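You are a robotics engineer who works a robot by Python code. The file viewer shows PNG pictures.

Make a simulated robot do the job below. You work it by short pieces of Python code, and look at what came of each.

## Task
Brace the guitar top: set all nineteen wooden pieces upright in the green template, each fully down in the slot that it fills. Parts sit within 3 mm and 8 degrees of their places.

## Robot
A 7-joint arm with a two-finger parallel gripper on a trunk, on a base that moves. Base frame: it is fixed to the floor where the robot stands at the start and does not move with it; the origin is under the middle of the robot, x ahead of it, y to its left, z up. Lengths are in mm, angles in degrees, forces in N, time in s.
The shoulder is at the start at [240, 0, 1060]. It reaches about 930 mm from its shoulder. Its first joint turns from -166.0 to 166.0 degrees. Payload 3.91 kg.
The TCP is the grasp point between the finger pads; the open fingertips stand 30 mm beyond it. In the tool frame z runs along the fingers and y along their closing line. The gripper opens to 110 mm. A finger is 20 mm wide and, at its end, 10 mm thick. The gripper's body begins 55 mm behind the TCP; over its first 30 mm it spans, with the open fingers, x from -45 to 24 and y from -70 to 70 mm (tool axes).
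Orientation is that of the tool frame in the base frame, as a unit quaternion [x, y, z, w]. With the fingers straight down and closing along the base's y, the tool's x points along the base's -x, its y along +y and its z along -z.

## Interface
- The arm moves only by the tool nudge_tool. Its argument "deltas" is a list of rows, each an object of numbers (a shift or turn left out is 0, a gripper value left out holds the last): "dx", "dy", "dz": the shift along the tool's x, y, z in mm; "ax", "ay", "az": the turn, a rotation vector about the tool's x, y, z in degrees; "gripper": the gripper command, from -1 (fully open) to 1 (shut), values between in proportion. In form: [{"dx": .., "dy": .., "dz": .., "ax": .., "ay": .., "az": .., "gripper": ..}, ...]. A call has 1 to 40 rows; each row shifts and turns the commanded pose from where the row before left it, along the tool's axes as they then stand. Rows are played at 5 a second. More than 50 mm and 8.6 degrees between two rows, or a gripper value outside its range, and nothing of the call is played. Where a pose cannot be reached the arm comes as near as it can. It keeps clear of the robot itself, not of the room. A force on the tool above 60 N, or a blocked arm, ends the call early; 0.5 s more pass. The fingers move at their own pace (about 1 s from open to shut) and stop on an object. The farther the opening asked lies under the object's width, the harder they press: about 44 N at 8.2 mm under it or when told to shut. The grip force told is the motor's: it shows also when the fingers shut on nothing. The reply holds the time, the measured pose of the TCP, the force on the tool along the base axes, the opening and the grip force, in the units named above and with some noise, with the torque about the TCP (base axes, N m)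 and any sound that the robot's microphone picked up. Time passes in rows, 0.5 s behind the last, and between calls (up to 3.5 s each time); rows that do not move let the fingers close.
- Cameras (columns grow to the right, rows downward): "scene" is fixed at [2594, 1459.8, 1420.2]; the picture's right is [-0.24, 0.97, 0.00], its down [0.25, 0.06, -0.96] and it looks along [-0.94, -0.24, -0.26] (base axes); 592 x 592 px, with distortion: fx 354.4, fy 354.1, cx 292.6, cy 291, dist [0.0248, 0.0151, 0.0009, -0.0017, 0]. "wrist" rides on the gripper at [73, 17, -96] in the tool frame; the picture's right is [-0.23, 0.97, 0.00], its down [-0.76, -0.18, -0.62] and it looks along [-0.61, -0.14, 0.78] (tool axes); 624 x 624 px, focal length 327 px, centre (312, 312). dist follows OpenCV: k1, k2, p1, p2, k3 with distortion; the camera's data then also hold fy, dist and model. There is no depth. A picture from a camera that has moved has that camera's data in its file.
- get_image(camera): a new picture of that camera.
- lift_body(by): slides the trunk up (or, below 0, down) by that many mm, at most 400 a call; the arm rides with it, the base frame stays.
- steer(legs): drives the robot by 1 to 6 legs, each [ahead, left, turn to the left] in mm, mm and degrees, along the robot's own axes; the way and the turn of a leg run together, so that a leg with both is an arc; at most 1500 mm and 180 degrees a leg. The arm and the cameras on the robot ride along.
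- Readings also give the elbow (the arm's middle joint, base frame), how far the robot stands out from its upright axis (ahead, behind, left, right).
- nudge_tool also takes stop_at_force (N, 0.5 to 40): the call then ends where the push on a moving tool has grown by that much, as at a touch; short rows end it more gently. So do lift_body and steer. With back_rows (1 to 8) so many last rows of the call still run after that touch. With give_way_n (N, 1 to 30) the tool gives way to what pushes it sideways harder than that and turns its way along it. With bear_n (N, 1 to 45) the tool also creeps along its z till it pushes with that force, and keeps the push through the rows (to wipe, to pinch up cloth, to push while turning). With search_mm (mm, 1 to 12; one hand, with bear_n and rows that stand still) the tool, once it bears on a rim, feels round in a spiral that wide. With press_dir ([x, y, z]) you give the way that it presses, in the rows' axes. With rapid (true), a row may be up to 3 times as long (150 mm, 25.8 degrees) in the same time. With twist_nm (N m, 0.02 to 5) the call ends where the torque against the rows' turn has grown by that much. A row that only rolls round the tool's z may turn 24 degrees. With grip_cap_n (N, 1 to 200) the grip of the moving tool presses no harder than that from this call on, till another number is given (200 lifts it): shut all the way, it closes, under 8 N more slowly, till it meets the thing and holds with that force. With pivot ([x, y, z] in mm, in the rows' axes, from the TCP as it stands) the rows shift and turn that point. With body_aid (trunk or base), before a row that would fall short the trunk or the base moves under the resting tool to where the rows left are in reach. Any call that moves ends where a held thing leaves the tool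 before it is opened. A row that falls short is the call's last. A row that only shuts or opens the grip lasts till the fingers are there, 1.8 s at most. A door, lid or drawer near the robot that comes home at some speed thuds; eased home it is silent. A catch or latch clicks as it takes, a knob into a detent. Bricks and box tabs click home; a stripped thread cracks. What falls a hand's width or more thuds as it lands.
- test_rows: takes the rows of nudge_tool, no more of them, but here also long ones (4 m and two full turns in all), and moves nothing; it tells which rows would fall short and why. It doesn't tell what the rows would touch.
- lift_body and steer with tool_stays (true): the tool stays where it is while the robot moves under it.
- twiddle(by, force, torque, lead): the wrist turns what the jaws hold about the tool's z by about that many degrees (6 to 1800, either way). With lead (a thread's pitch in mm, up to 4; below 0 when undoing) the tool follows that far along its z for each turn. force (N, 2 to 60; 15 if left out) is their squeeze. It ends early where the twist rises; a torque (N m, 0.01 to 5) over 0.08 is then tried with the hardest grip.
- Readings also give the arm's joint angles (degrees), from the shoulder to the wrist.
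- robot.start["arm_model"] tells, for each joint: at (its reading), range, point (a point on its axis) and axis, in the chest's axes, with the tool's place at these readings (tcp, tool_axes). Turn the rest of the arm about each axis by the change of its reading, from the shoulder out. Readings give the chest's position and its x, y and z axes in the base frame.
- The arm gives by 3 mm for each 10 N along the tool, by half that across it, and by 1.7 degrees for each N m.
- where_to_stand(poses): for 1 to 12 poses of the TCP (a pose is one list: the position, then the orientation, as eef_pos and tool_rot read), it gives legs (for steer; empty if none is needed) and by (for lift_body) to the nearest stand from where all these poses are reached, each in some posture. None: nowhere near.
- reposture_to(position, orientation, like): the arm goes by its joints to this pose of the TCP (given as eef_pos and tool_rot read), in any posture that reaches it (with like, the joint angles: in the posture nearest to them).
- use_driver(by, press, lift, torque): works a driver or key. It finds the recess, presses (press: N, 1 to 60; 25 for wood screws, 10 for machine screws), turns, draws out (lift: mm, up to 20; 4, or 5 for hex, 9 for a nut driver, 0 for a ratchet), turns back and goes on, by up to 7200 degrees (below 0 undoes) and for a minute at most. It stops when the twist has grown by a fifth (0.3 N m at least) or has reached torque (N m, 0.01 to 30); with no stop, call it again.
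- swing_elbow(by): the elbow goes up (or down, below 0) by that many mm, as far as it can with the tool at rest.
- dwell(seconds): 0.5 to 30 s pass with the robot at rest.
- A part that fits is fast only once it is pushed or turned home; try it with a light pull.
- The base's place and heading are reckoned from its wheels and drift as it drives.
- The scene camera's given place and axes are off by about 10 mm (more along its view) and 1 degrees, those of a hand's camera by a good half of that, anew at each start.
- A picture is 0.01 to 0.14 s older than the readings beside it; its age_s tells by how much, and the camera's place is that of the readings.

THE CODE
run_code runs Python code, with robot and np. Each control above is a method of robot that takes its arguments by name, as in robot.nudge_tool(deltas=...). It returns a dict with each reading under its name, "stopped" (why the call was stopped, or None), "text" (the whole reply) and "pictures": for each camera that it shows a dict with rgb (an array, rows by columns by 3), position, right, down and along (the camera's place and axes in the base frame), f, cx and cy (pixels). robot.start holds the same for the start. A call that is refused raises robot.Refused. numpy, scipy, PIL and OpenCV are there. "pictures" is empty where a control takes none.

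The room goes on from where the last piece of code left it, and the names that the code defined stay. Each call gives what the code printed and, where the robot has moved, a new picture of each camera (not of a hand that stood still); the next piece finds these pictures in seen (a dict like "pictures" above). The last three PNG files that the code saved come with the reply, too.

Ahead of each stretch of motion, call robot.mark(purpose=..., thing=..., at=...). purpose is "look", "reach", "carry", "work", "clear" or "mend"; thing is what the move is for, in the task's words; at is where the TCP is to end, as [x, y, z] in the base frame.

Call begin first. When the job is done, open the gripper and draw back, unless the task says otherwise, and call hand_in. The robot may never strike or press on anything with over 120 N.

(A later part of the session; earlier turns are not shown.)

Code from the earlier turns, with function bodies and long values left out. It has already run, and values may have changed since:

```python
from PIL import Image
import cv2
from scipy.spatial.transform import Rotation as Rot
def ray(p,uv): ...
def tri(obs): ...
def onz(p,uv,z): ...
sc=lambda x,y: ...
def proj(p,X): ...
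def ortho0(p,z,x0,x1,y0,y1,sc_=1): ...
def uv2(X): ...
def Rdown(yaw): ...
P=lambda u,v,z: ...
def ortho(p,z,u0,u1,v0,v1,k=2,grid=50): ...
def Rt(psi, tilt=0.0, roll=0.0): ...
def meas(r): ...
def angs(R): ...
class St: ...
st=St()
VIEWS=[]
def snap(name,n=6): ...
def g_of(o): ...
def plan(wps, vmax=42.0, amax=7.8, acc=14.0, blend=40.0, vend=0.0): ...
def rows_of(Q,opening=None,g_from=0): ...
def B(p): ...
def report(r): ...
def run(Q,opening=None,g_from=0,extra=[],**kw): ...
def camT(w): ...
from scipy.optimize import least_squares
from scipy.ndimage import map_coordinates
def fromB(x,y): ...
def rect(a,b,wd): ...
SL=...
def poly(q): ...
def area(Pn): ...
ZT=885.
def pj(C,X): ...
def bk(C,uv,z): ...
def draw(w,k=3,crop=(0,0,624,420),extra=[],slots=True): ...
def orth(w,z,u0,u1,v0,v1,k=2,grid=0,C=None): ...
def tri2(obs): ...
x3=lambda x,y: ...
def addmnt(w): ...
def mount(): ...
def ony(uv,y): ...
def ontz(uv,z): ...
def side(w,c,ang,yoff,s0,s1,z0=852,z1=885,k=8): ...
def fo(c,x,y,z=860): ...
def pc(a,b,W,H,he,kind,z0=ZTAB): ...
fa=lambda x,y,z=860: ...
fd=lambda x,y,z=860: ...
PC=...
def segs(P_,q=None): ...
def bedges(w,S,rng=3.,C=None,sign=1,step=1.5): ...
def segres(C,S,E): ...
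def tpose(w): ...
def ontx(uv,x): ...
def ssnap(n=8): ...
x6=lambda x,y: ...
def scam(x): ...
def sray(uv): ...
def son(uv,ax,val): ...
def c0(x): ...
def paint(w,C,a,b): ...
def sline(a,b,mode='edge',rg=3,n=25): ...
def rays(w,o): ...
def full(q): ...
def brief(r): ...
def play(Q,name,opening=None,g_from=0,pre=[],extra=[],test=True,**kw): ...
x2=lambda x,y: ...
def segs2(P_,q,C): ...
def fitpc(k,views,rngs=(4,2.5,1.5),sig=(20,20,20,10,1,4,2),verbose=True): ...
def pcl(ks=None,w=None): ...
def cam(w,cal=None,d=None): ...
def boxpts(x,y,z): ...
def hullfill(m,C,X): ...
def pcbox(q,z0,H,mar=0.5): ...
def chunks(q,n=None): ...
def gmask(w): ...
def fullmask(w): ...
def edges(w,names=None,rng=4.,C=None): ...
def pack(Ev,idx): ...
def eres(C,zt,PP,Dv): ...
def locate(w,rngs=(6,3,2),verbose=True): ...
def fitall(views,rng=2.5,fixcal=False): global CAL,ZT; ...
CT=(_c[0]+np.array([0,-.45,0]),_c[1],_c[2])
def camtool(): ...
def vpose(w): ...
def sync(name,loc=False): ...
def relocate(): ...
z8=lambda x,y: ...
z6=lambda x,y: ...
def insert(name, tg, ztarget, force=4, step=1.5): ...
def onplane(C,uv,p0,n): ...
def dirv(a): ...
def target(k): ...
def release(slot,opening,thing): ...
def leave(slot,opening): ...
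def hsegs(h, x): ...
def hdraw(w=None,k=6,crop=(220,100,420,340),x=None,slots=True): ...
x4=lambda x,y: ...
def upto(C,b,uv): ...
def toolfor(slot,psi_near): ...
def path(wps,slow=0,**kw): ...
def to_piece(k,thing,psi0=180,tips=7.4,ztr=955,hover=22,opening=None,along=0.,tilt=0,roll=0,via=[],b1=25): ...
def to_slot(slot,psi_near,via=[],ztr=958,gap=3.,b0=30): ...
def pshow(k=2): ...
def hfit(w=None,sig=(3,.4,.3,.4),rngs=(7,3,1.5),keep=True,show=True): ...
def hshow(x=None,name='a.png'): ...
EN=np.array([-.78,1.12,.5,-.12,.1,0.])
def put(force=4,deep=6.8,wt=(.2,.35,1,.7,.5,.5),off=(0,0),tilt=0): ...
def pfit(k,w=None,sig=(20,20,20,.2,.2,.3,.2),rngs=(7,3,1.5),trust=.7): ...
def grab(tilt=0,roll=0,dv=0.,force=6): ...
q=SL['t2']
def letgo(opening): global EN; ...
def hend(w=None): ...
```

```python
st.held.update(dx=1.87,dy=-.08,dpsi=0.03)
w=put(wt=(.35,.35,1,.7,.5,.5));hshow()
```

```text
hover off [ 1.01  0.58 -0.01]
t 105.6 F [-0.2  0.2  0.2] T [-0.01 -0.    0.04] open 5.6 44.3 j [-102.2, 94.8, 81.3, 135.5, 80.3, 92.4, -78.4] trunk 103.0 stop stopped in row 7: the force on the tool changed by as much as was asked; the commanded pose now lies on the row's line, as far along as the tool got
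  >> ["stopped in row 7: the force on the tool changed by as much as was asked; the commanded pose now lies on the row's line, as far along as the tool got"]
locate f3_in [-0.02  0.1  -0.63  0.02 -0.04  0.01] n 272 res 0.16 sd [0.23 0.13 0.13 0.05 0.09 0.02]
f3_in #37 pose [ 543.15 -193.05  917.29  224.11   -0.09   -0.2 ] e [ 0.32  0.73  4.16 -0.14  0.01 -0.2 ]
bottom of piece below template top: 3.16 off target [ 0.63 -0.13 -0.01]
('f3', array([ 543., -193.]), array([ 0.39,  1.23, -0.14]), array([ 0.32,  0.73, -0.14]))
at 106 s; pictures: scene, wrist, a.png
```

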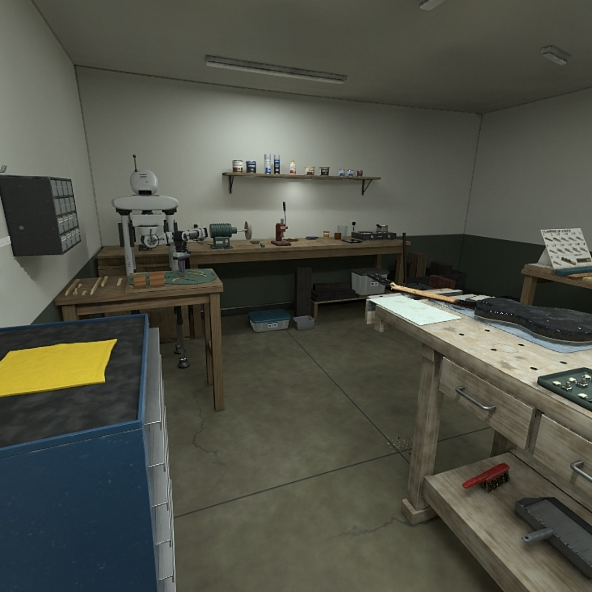

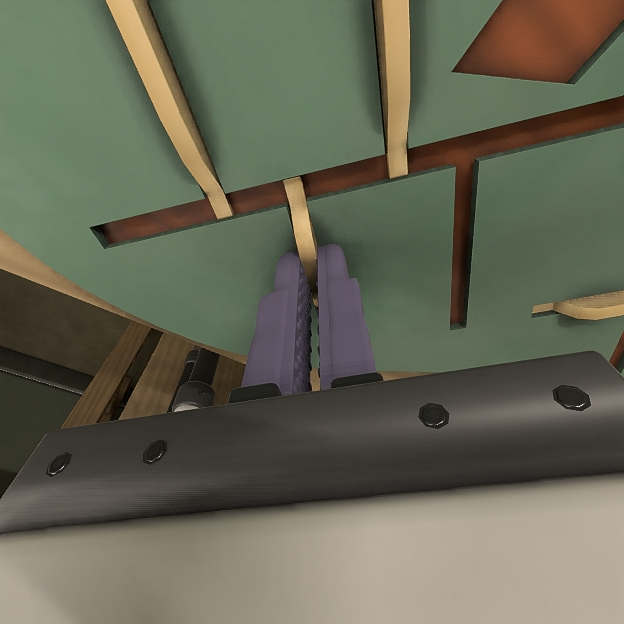

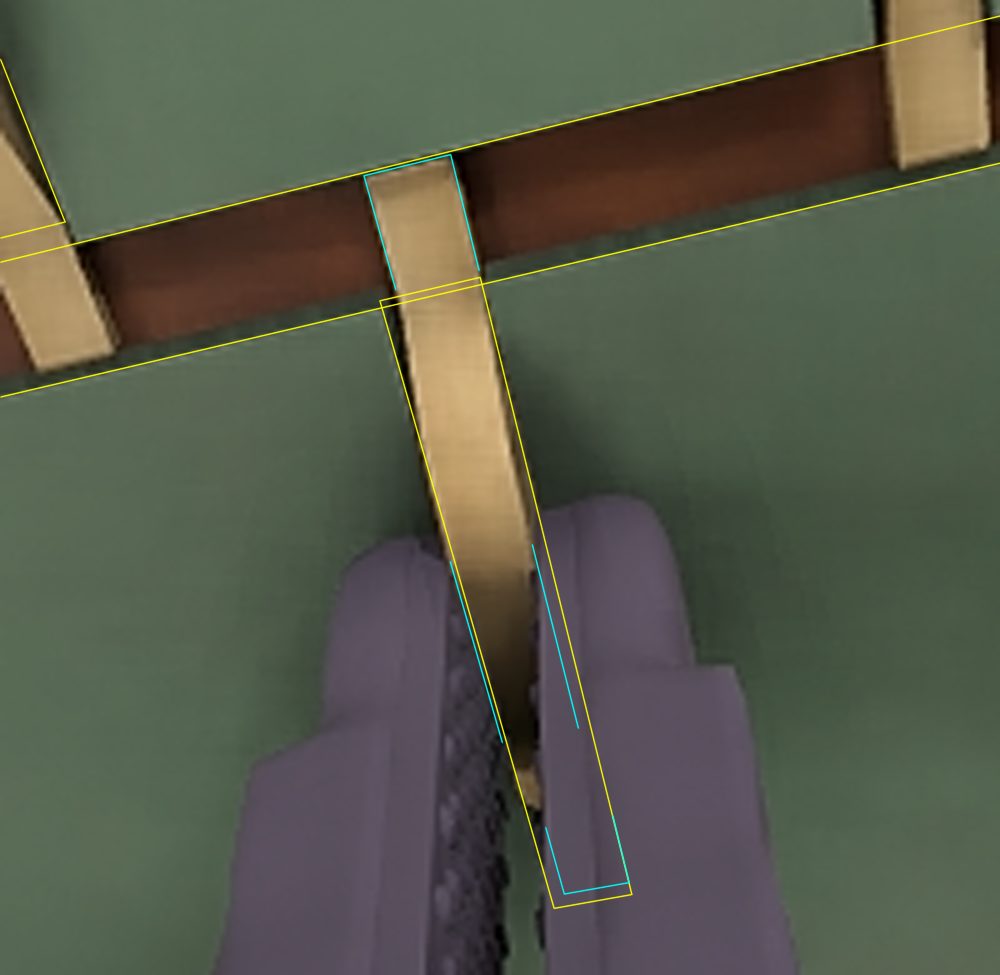

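```python
put.__defaults__=(4,6.8,(.6,.6,1,.7,.5,.5),(0,0),0)
del PC['fSa']
letgo(14)
w=to_piece('fSb','short finger brace',tips=8.3,hover=24)
pfit('fSb');pshow()
```

```text
t 106.4 F [-0.8 -0.2  0.3] T [0.03 0.02 0.  ] open 13.9 0.1 j [-102.2, 94.8, 81.3, 135.5, 80.3, 92.4, -78.4] trunk 103.0 stop None
  >> ['mean force: [0.42, 0.14, -0.21]']
EN [-0.23  0.68  0.5  -0.12  0.1   0.  ]
t 110.6 F [-0.3  0.4 -0.1] T [0. 0. 0.] open 13.9 0.1 j [-0.9, 102.3, 93.3, 91.9, 77.6, 86.5, -86.1] trunk 103.0 stop None
fSb_hov #38 pose [ 649.51 -767.98  919.92  175.48   -0.09    0.16] e [-0.52  0.39  0.52 -0.13  0.01  0.16]
[ 649.8  -767.69   -4.51   73.6     6.8    13.5     2.4 ]
fSb [ 650.66 -768.51   -4.48   73.53    6.8    13.5     2.35] [45] 0.15
fit-map [ 0.86 -0.83  0.03]
at 111 s; pictures: scene, wrist, a.png
```

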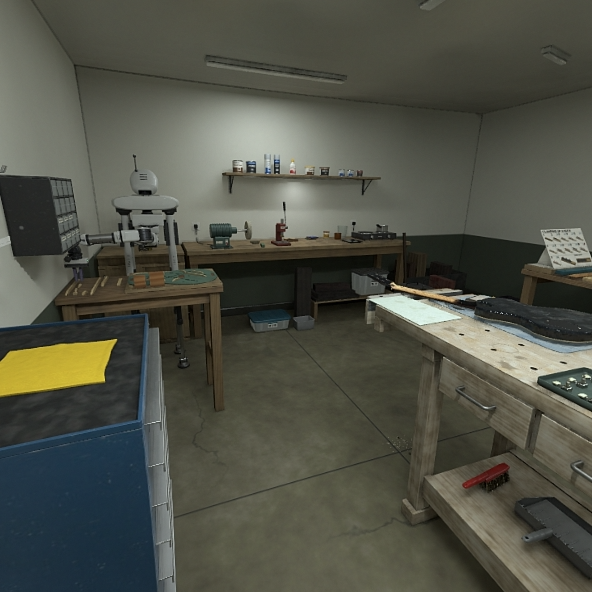

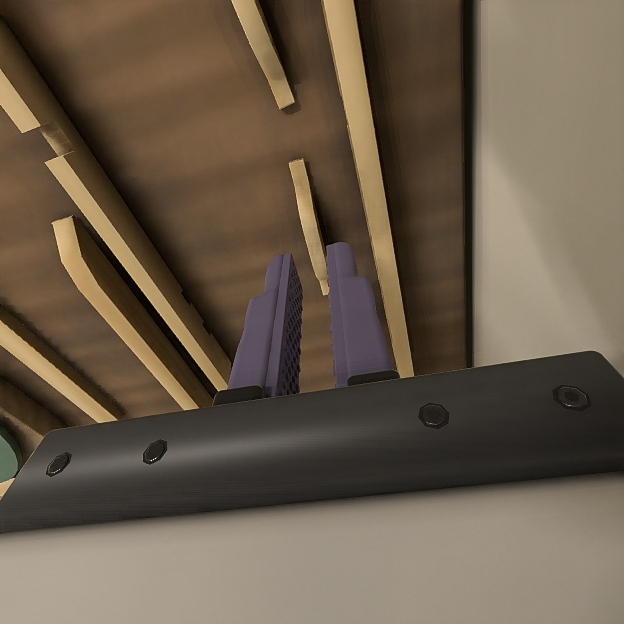

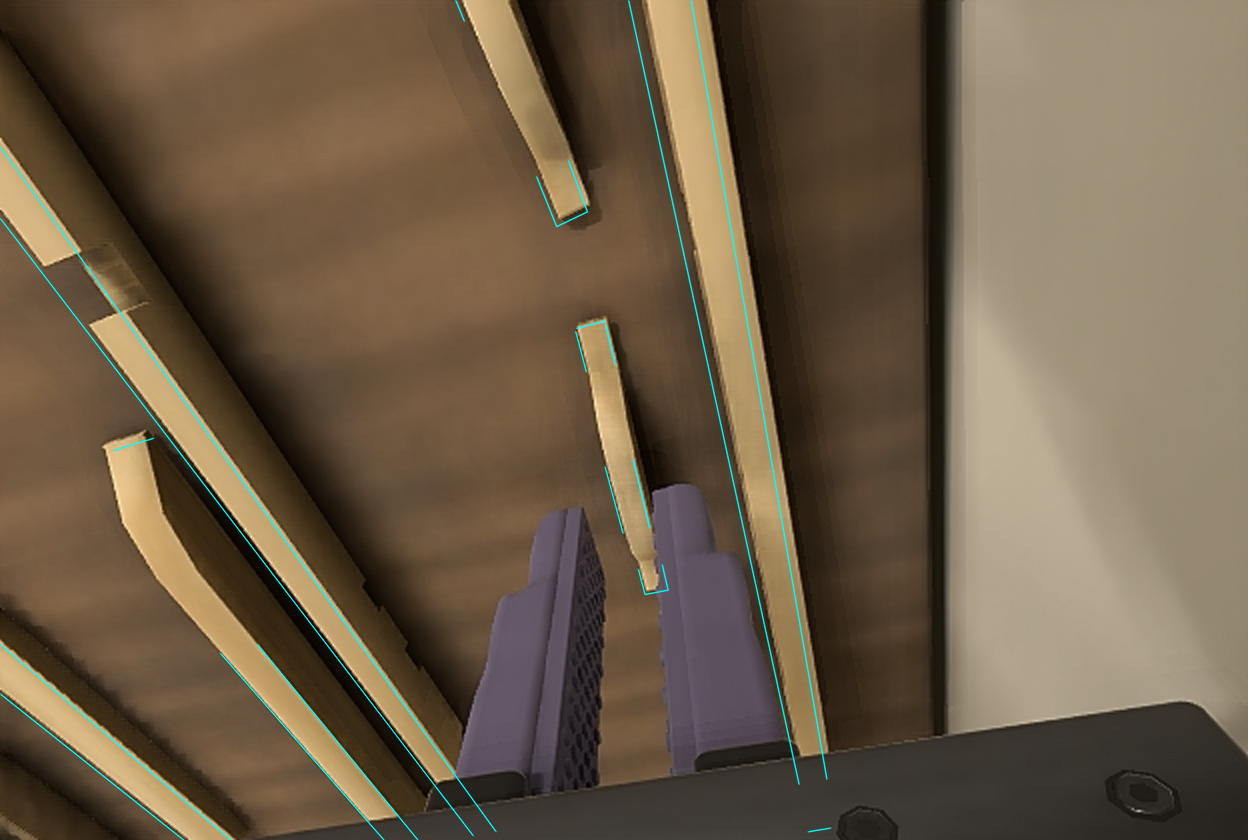

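```python
if grab():
    x=hfit();hend();hshow(x,'c.png')
    w=to_slot('f1',134,via=[(750,-380,958,148)]);x=hfit(keep=False);hend();print((st.x-toolfor(*st.sl)).round(2));hshow()
```

```text
t 112.8 F [-0.4  0.8 -0.2] T [ 0.01  0.03 -0.01] open 5.8 44.5 j [-0.8, 100.7, 95.1, 92.4, 79.3, 84.6, -86.5] trunk 103.0 stop None
  >> ['mean force: [-0.04, 0.13, -0.4]']
fSb_grip #39 pose [ 647.61 -768.45  896.76  175.56   -0.14    0.05] e [-2.72  0.44  1.37 -0.07 -0.06  0.09]
zb 38.73
held [ 1.33 -0.48 -0.06 38.7 ] [6 0 8 0 0 0 8] 0.19
end profile (0 at index 10; face spans 0.63 mm) [159 159 160 160 161 162 162 167 175 167 132 112  98  74  68  70  73  74  76  78  80]
t 117.7 F [-0.7  0.2 -0.3] T [ 0.02 -0.03  0.02] open 5.8 44.0 j [-62.1, 95.7, 86.4, 86.0, 84.7, 94.0, 21.2] trunk 103.0 stop None
locate f1_hov [-1.62  0.47  0.68 -0.01  0.08 -0.03] n 230 res 0.12 sd [0.22 0.26 0.25 0.07 0.07 0.05]
f1_hov #40 pose [ 806.66 -195.27  926.21  134.12   -0.1     0.11] e [-1.2   0.37  1.91 -0.12 -0.    0.11]
wanted [ 807.63 -194.96  924.8   134.12    0.      0.  ]
held [ 2.05 -0.46 -0.06 38.74] [6 0 9 0 0 0 8] 0.1
end profile (0 at index 10; face spans 0.63 mm) [157 157 158 158 159 160 161 161 159 151 126 105  90  45  11   5   7   7   7   6   4]
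[-0.97 -0.31  0.91  0.   -0.1   0.11]
at 118 s; pictures: scene, wrist, c.png, a.png
```

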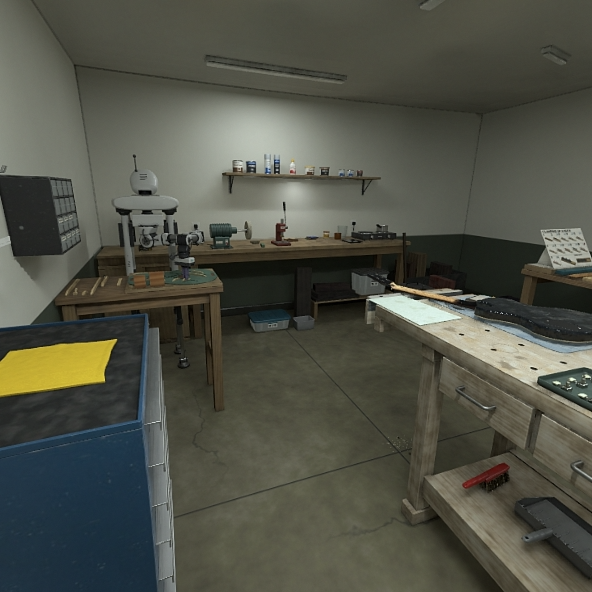

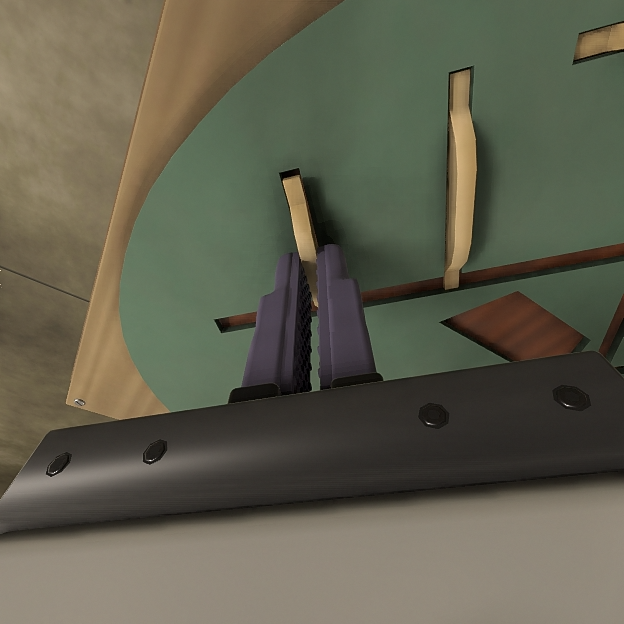

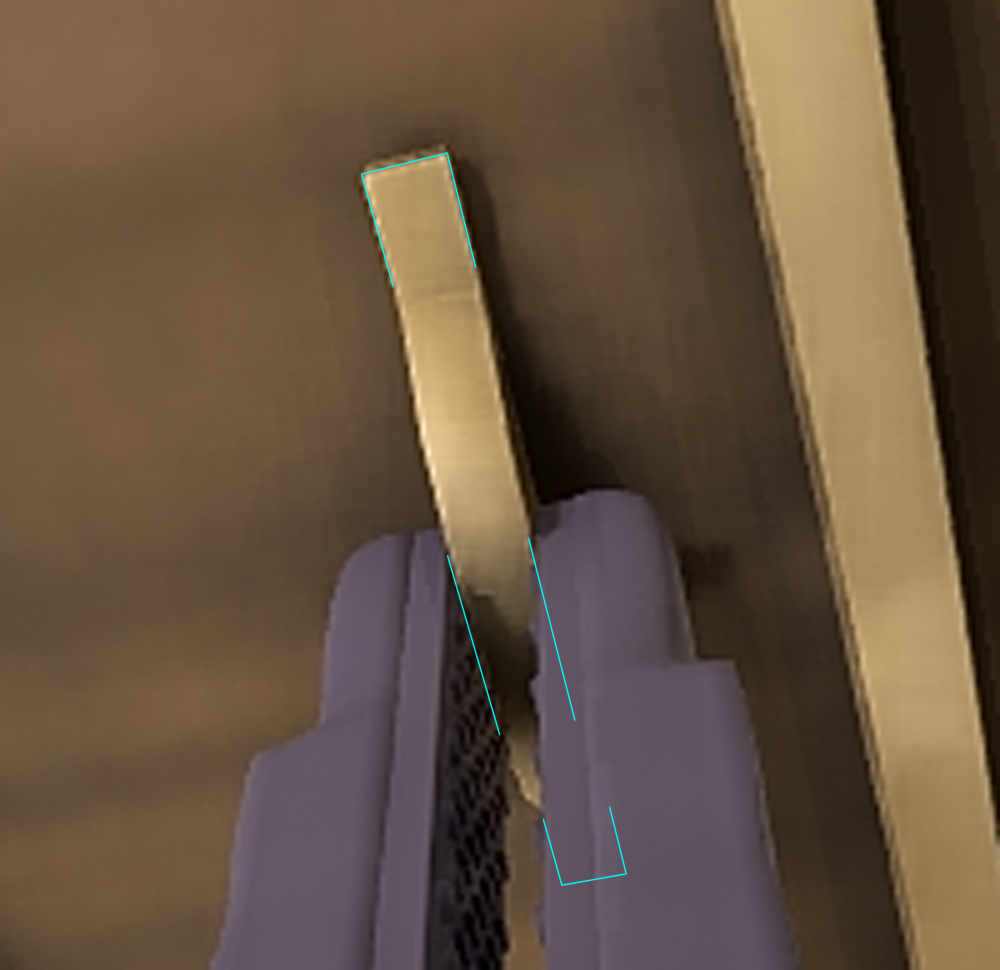

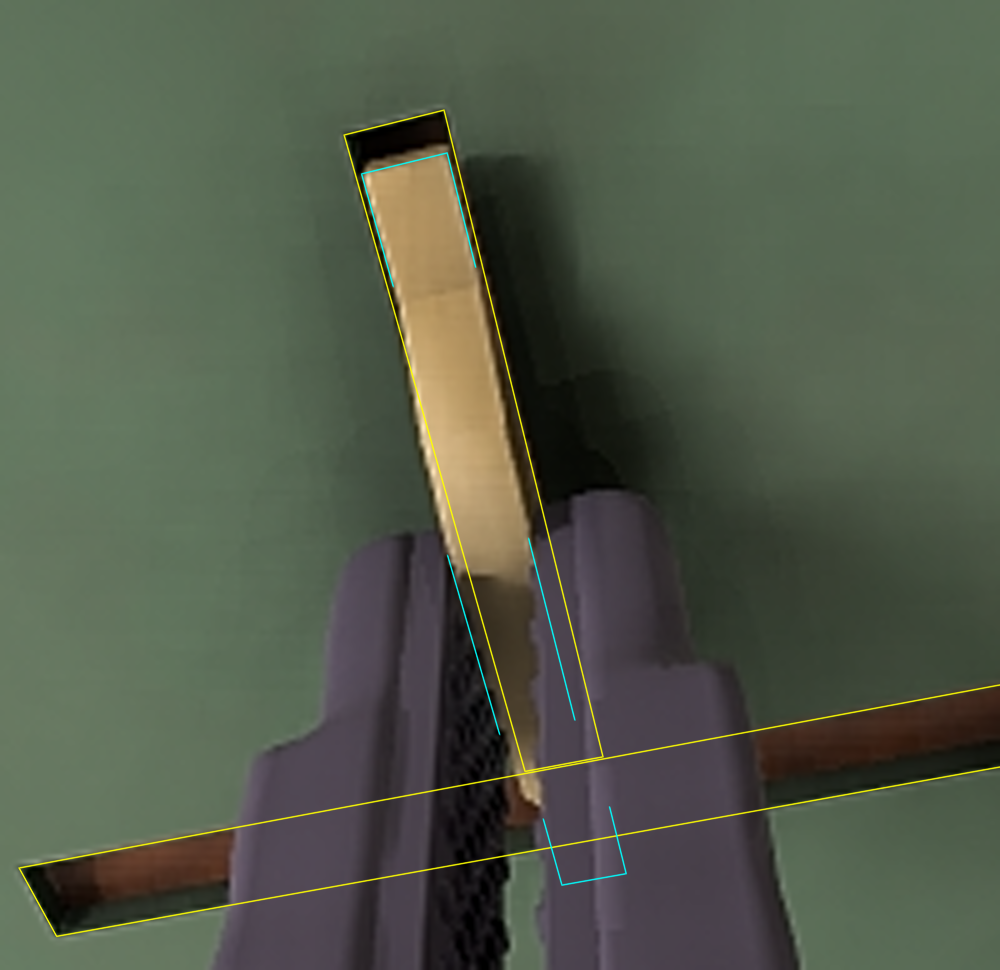

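```python
w=put(wt=(.8,.6,1,.7,.5,.5));hshow()
```

```text
hover off [-0.97 -0.31  0.  ]
t 120.2 F [ 0.  -0.6 -0.3] T [0.01 0.04 0.01] open 5.8 44.3 j [-62.0, 95.1, 87.0, 86.0, 85.2, 93.4, 21.2] trunk 102.0 stop stopped in row 9: the force on the tool changed by as much as was asked; the commanded pose now lies on the row's line, as far along as the tool got
  >> ["stopped in row 9: the force on the tool changed by as much as was asked; the commanded pose now lies on the row's line, as far along as the tool got"]
locate f1_in [ 1.07  0.52  0.53  0.    0.01 -0.08] n 192 res 0.12 sd [0.22 0.29 0.22 0.07 0.06 0.06]
f1_in #41 pose [ 807.79 -195.48  917.36  134.12   -0.11    0.1 ] e [-0.85 -0.03  4.28 -0.12 -0.01  0.1 ]
bottom of piece below template top: 4.44 off target [ 0.16 -0.52  0.  ]
('f1', array([ 808., -195.]), array([-1.2 ,  0.37, -0.12]), array([-0.85, -0.03, -0.12]))
at 120 s; pictures: scene, wrist, a.png
```

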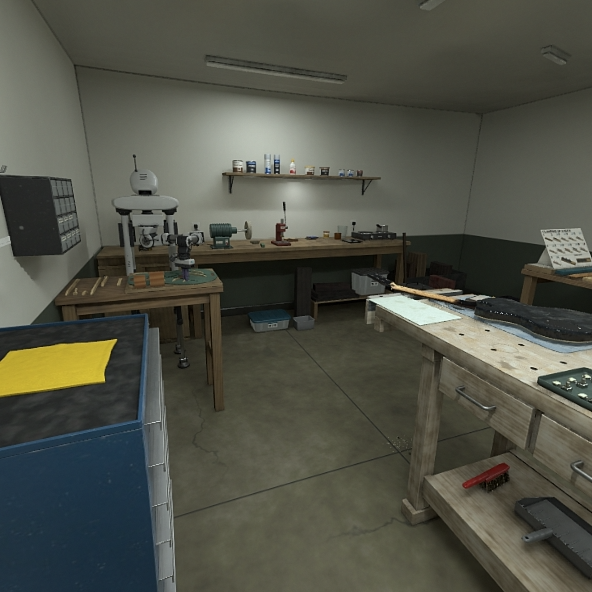

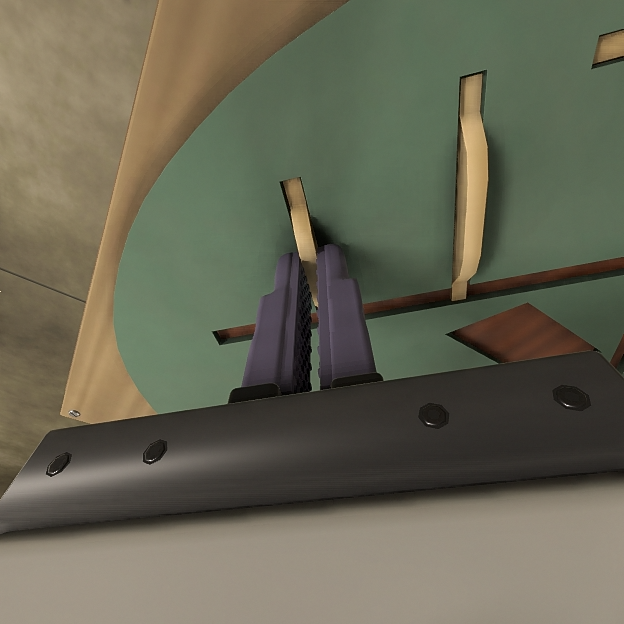

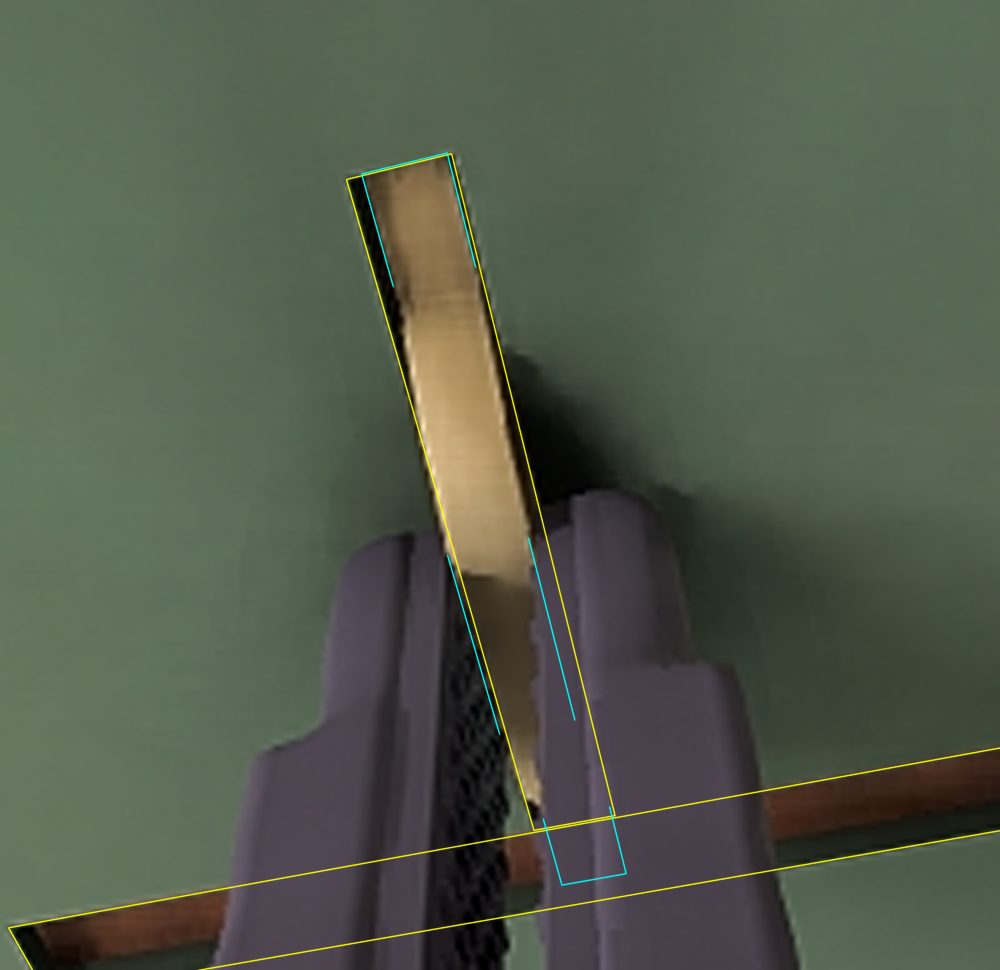

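```python
def CV(h=None):
    h=h or st.held;Ry=Rot.from_euler('y',h.get('tilt',0),degrees=True).as_matrix();return Ry@CT[0],Ry@CT[1],CT[2]
def gpose(G):
    P_=PC[G['k']];q=P_['q'];t=np.radians(G['tilt']);psi=G['psi0']+q[2]
    c=q[:2]+dirv(q[2])*G['along']-Rt(psi).apply([30*np.sin(t),-.38,0])[:2]
    return np.r_[c,P_['z0']+G['tips']+30*np.cos(t)+10*abs(np.sin(t)),psi,G['tilt'],0]
def to_piece(k,thing,psi0=180,tips=8.2,ztr=955,hover=22,opening=None,along=0.,tilt=0,via=[],b1=25,z0=None):
    st.gr=dict(k=k,psi0=psi0,tips=tips,along=along,thing=thing,tilt=tilt);g=gpose(st.gr);x=np.r_[st.p,st.a]+EN
    robot.mark(purpose='reach',thing=thing,at=B(g))
    Q=path([(x[0],x[1],z0 or ztr,*x[3:])]+via+[(g[0],g[1],ztr,*g[3:]),g+[0,0,hover,0,0,0]],blend=[22]+[60]*len(via)+[b1],acc=12)
    w=play(Q,k+'_hov',opening=opening,g_from=4)
    print(PC[k]['q'].round(2));return w
def grab(dv=0.,force=6,wt=.3):
    G=st.gr;P_=PC[G['k']];q=P_['q'];g=gpose(G);g[:2]+=dirv(q[2]+90)*dv
    robot.mark(purpose='reach',thing=G['thing'],at=B(g))
    e=EN*(1-wt)+st.e*wt;c=g-e;z0=st.p[2];n=int(np.ceil((z0-c[2])/4.8))
    Q=np.array([np.r_[c[:2],z,c[3:]] for z in np.linspace(z0,c[2],n+1)[1:]])
    w=play(Q,G['k']+'_grip',extra=[{},{'gripper':1}],stop_at_force=force)
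    st.zb=(st.x[2]+g[2])/2-P_['z0']
    st.held=dict(k=G['k'],dx=-G['along']*np.cos(np.radians(G['psi0']-180))+30*np.sin(np.radians(G['tilt'])),dy=-.38,dpsi=0.,L=q[3],W=q[4],H=q[5],he=q[6],zb=st.zb,kind=P_['kind'],tilt=G['tilt']);print('zb',round(st.zb,2))
    return not st.r['stopped'] and abs(st.r['opening']-(q[4]-1.2))<1.2
def hfit(w=None,sig=(3,.4,.3,.4),rngs=(7,3,1.5),keep=True):
    w=w or st.w;h=st.held;x0=np.array([h['dx'],h['dy'],h['dpsi'],h['zb']]);x=x0.copy();C=CV();sf=h.get('sf',hsegs)
    for rg in rngs:
        S=sf(h,x);E=bedges(w,S,min(rg,3),C=C,step=1.)
        if rg>3: E=np.vstack([E[E[:,0]>0],bedges(w,S[:1],rg,C=C,step=1.)])
        sol=least_squares(lambda x:np.r_[segres(C,sf(h,x),E),(x-x0)/np.array(sig)*.6],x,loss='soft_l1',f_scale=.3);x=sol.x
    print('held',x.round(2),np.bincount(E[:,0].astype(int)),round(float(np.median(abs(sol.fun))*1.48),2))
    if keep: h['dx'],h['dy'],h['dpsi']=x[:3]
    return x
def hdraw(w=None,k=6,crop=(220,100,420,340),x=None,slots=True):
    w=w or st.w;h=st.held;x=np.array([h['dx'],h['dy'],h['dpsi'],h['zb']]) if x is None else x;C=CV()
    c,M,f=cam(w);R=M@C[1].T;p=c-R@C[0]
    return draw(w,k,crop,extra=[(s_[:2]@R.T+p,(0,255,255)) for s_ in h.get('sf',hsegs)(h,x)],slots=slots)
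def hshow(x=None,name='a.png'):
    h=st.held;y0=int(np.clip(pj(CV(),[h['dx']+h['L']/2,0,h['zb']-h['he']])[1]-30,0,190))
    Image.fromarray(hdraw(k=5,crop=(210,y0,410,min(y0+230,340)),x=x)).save(name)
def hend(w=None):
    w=w or st.w;h=st.held;g=w['rgb'].astype(float)@np.array([.5,.4,.1]);xs=np.arange(-2.5,2.51,.25);o=[];C=CV()
    for y in np.linspace(-h['W']/2+1.2,h['W']/2-1.2,12):
        uv=pj(C,np.c_[h['dx']+h['L']/2+xs,np.full(len(xs),y+h['dy']),np.full(len(xs),h['zb']-h['he'])]);o.append(map_coordinates(g,[uv[:,1],uv[:,0]],order=1))
    print('end profile (0 at index 10; face spans %.2f mm)'%(h['he']*(C[0][0]-h['dx']-h['L']/2)/(h['zb']-C[0][2])),np.mean(o,0).round().astype(int))
def fullmask(w):
    m=np.zeros((624,624),np.uint8)
    for q,H in w.get('placed',[]):
        for q2 in chunks(q): hullfill(m,cam(w),pcbox(q2,ZT-1,H-3.5,0))
    if w.get('held') is not None:
        h=w['held']
        for q2 in chunks(np.r_[h['dx'],0,0,h['L'],h['W']]):
            X=pcbox(q2,0,h['H'],1.);X[:,2]=h['zb']-X[:,2];hullfill(m,CV(h),X)
    return cv2.dilate(m,np.ones((5,5),np.uint8))|gmask(w)
def toolfor(slot,psi_near):
    t=target(slot) if slot!='bridge' else BRT;h=st.held;ang=t[2]+180*np.round((psi_near-t[2])/180);psi=ang+h['dpsi']
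    return np.r_[t[:2]-Rt(psi).apply([h['dx'],h['dy'],0])[:2],ZT+3.5+h['zb'],psi,h.get('tilt',0),0]
del PC['fSb']
letgo(14)
w=to_piece('fLb','long finger brace',tips=7.2,hover=24,tilt=10,via=[(755,-480,955,160,8)])
pfit('fLb');pshow()
```

```text
t 121.0 F [0.5 1.  0.7] T [-0.01  0.01 -0.02] open 13.6 0.1 j [-62.0, 95.1, 87.0, 86.0, 85.2, 93.4, 21.2] trunk 102.0 stop None
  >> ['mean force: [-0.25, -0.11, 0.4]']
EN [-0.51  0.36  0.5  -0.12  0.1   0.  ]
t 125.2 F [ 0.6 -0.2  0.5] T [ 0.02 -0.   -0.01] open 13.6 0.0 j [1.9, 101.8, 95.5, 79.1, 87.4, 85.9, -85.1] trunk 102.0 stop None
fLb_hov #42 pose [ 747.75 -773.19  919.9   184.     10.11   -0.  ] e [-0.46 -1.36  0.32 -0.37  0.21 -0.  ]
[ 752.87 -770.7     4.25   91.7     6.8    13.5     2.4 ]
fLb [ 754.38 -772.57    4.18   91.64    6.82   13.58    2.33] [52] 0.18
fit-map [ 1.51 -1.87 -0.07]
at 125 s; pictures: scene, wrist, a.png
```

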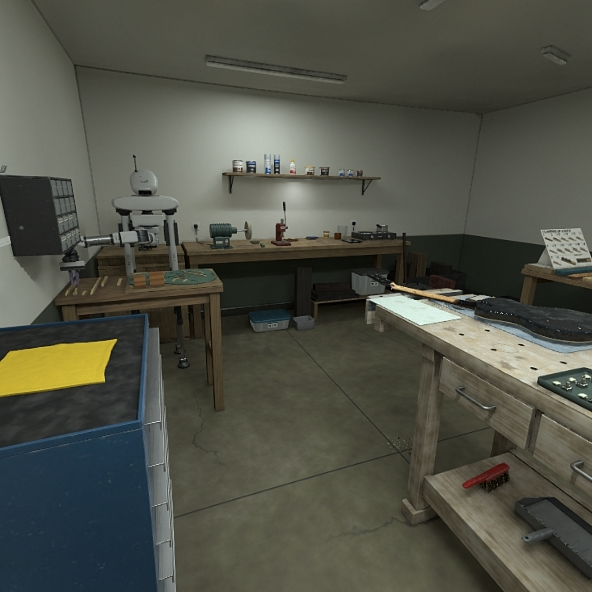

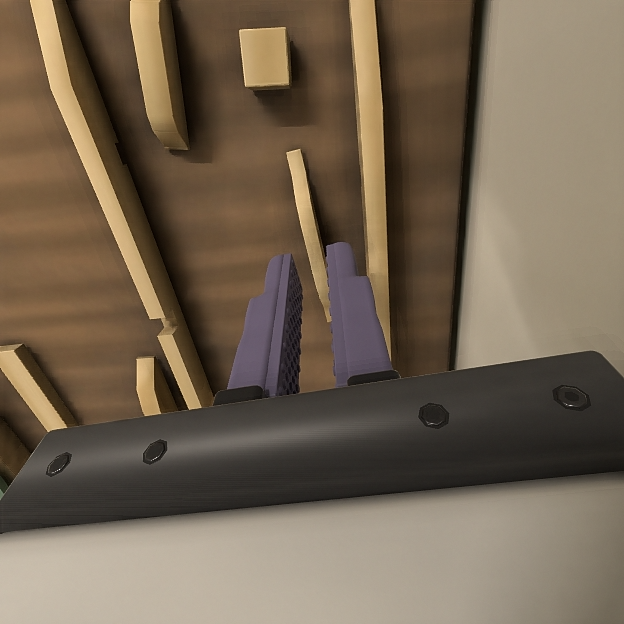

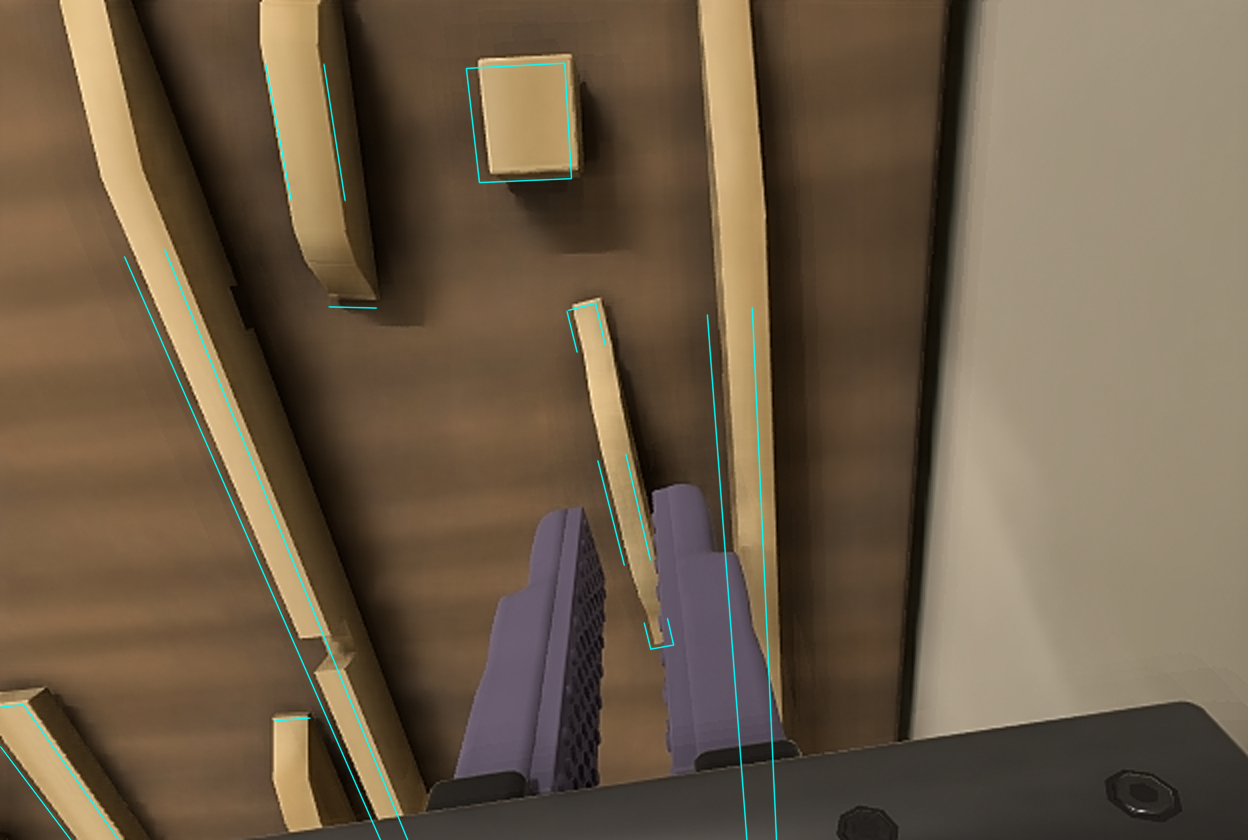

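```python
if grab():
    x=hfit();hend();hshow(x,'c.png')
    w=to_slot('f4',224,ztr=955);x=hfit(keep=False);hend();print((st.x-toolfor(*st.sl)).round(2));hshow()
```

```text
t 127.2 F [ 0.1 -0.1 -0.8] T [-0.01  0.03  0.01] open 5.8 44.1 j [1.7, 100.1, 97.0, 79.7, 88.8, 84.1, -85.9] trunk 102.0 stop None
  >> ['mean force: [-0.06, -0.06, -0.34]']
fLb_grip #43 pose [ 747.2  -770.66  894.82  184.25    9.97   -0.06] e [-1.45  1.21 -0.82 -0.16  0.1  -0.06]
zb 37.85
held [ 5.73 -0.28  0.17 37.85] [6 1 9 0 0 1 9] 0.21
end profile (0 at index 10; face spans 0.07 mm) [184 184 184 183 182 181 181 186 200 200 136  82  82  86  88  89  91  92  93  94  94]
t 132.2 F [-0.2  0.4  0. ] T [-0.   -0.04 -0.02] open 5.8 44.2 j [-91.5, 99.1, 81.7, 140.3, 87.9, 88.9, -94.3] trunk 102.0 stop None
locate f4_hov [-0.74 -0.29  0.19  0.06  0.01  0.08] n 367 res 0.19 sd [0.19 0.19 0.13 0.07 0.07 0.01]
f4_hov #44 pose [ 578.47 -248.51  922.96  224.32   10.12   -0.04] e [-0.79  0.5  -0.45 -0.12  0.22 -0.04]
wanted [ 578.75 -248.65  923.92  224.32   10.      0.  ]
held [ 5.77 -0.33  0.22 37.74] [6 1 9 0 0 1 9] 0.26
end profile (0 at index 10; face spans 0.07 mm) [196 195 195 194 193 192 191 197 214 214 130  39  22  56  90  93  90  91  91  93  94]
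[-0.28  0.14 -1.45  0.    0.12 -0.04]
at 132 s; pictures: scene, wrist, c.png, a.png
```

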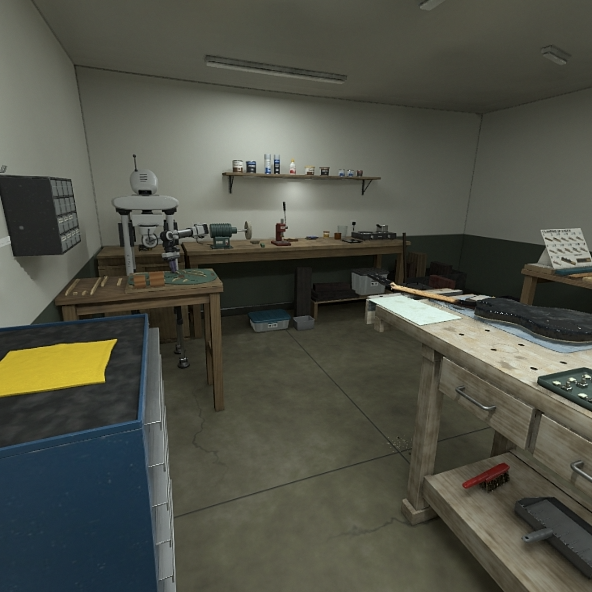

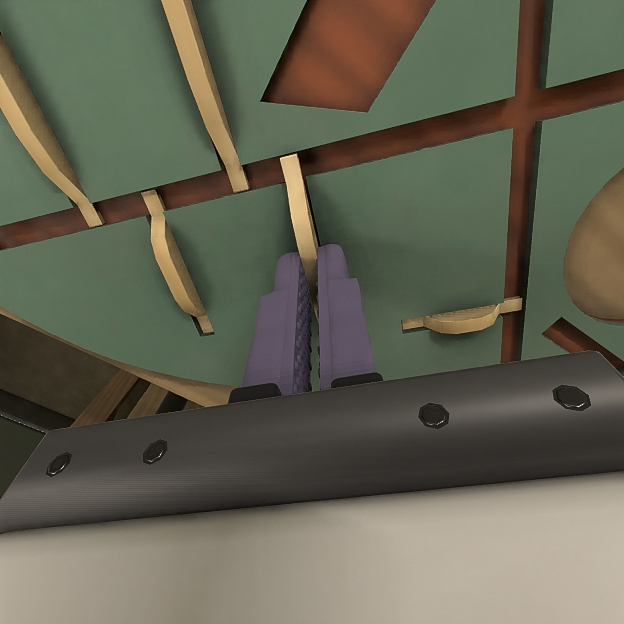

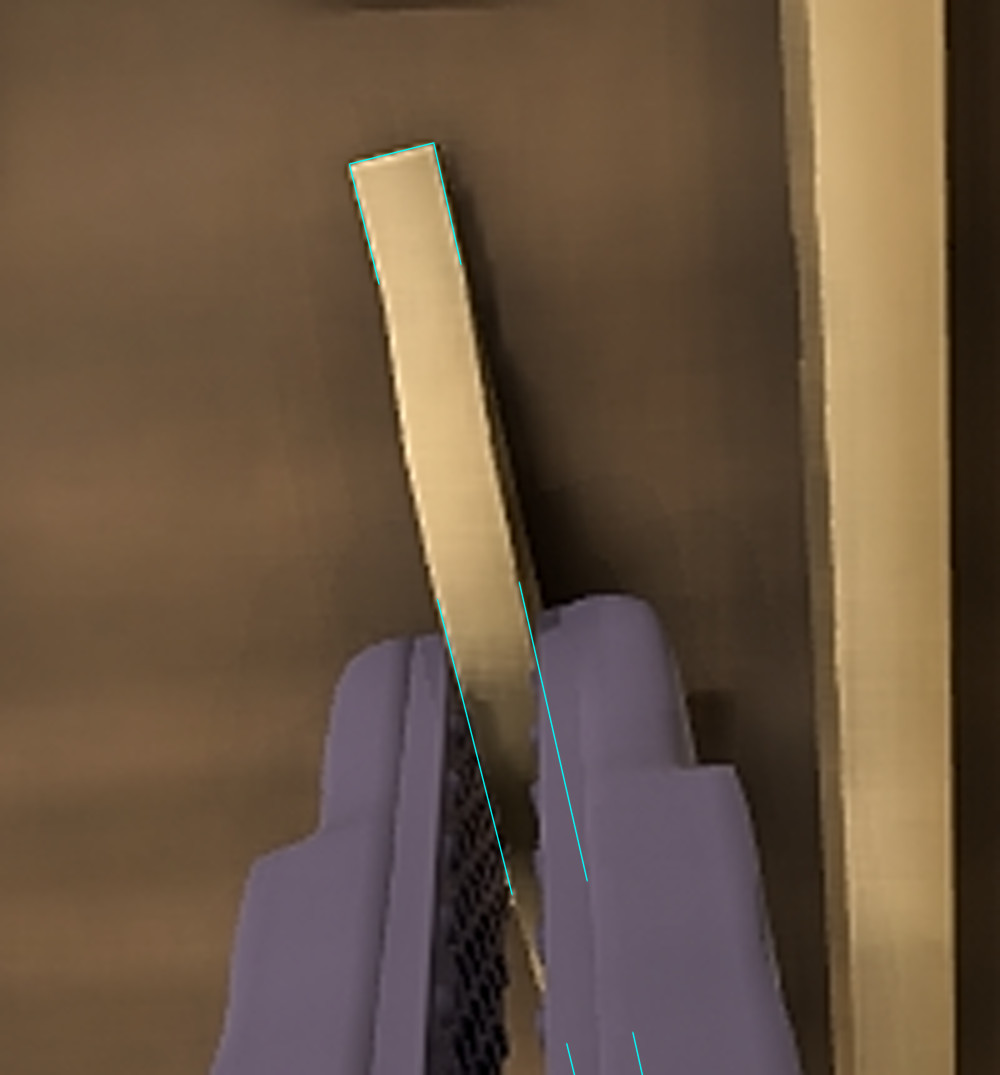

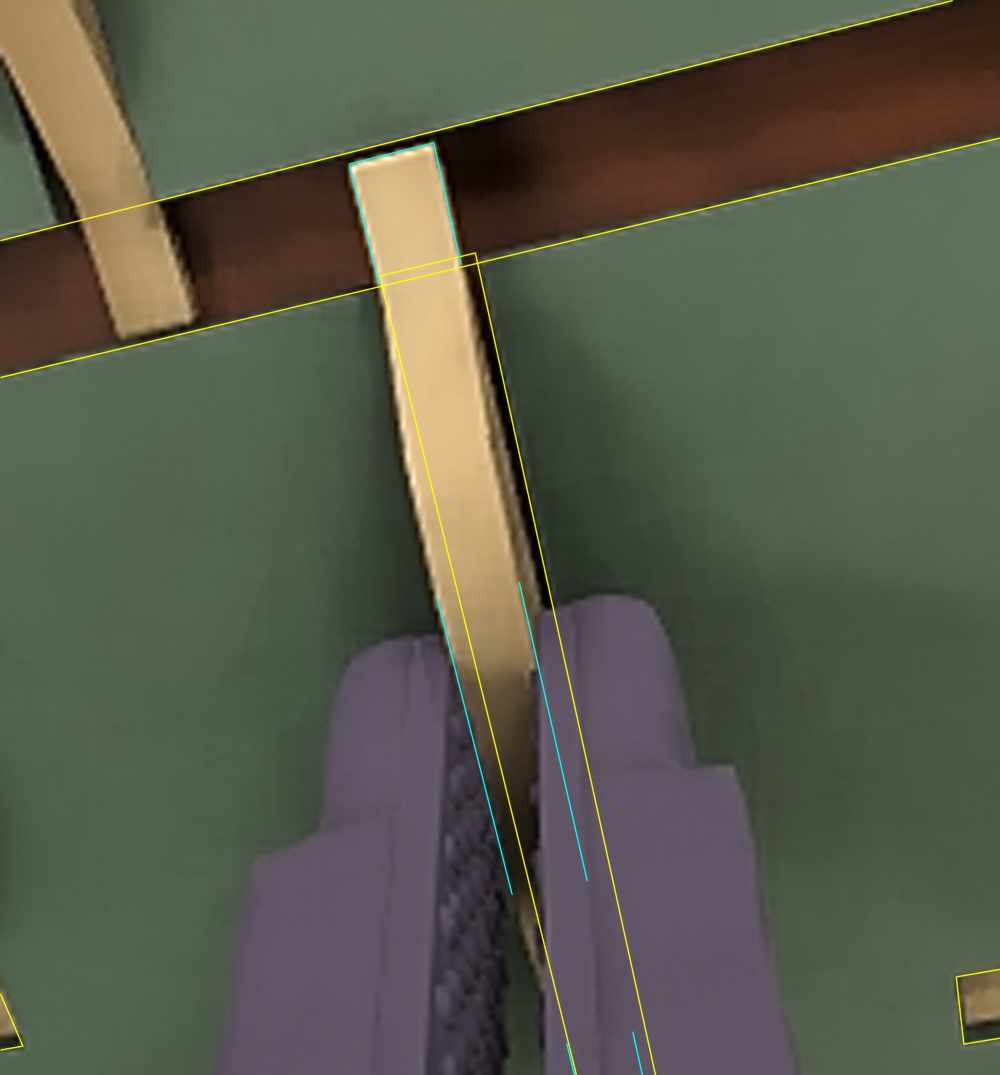

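```python
w=put();hshow()
```

```text
hover off [-0.28  0.14  0.  ]
t 134.1 F [-0.6  0.8  0.1] T [0.01 0.03 0.01] open 5.8 43.8 j [-91.4, 98.8, 82.8, 140.6, 89.0, 88.5, -94.6] trunk 101.0 stop stopped in row 7: the force on the tool changed by as much as was asked; the commanded pose now lies on the row's line, as far along as the tool got
  >> ["stopped in row 7: the force on the tool changed by as much as was asked; the commanded pose now lies on the row's line, as far along as the tool got"]
locate f4_in [-0.54 -0.81 -1.48  0.02  0.09 -0.09] n 342 res 0.19 sd [0.32 0.18 0.13 0.07 0.12 0.01]
f4_in #45 pose [ 578.24 -248.99  916.98  224.3    10.15   -0.  ] e [-1.18  0.1   2.41 -0.13  0.25 -0.  ]
bottom of piece below template top: 3.94 off target [-0.5  -0.34 -0.01]
('f4', array([ 579., -249.]), array([-0.79,  0.5 , -0.12]), array([-1.18,  0.1 , -0.13]))
at 134 s; pictures: scene, wrist, a.png
```

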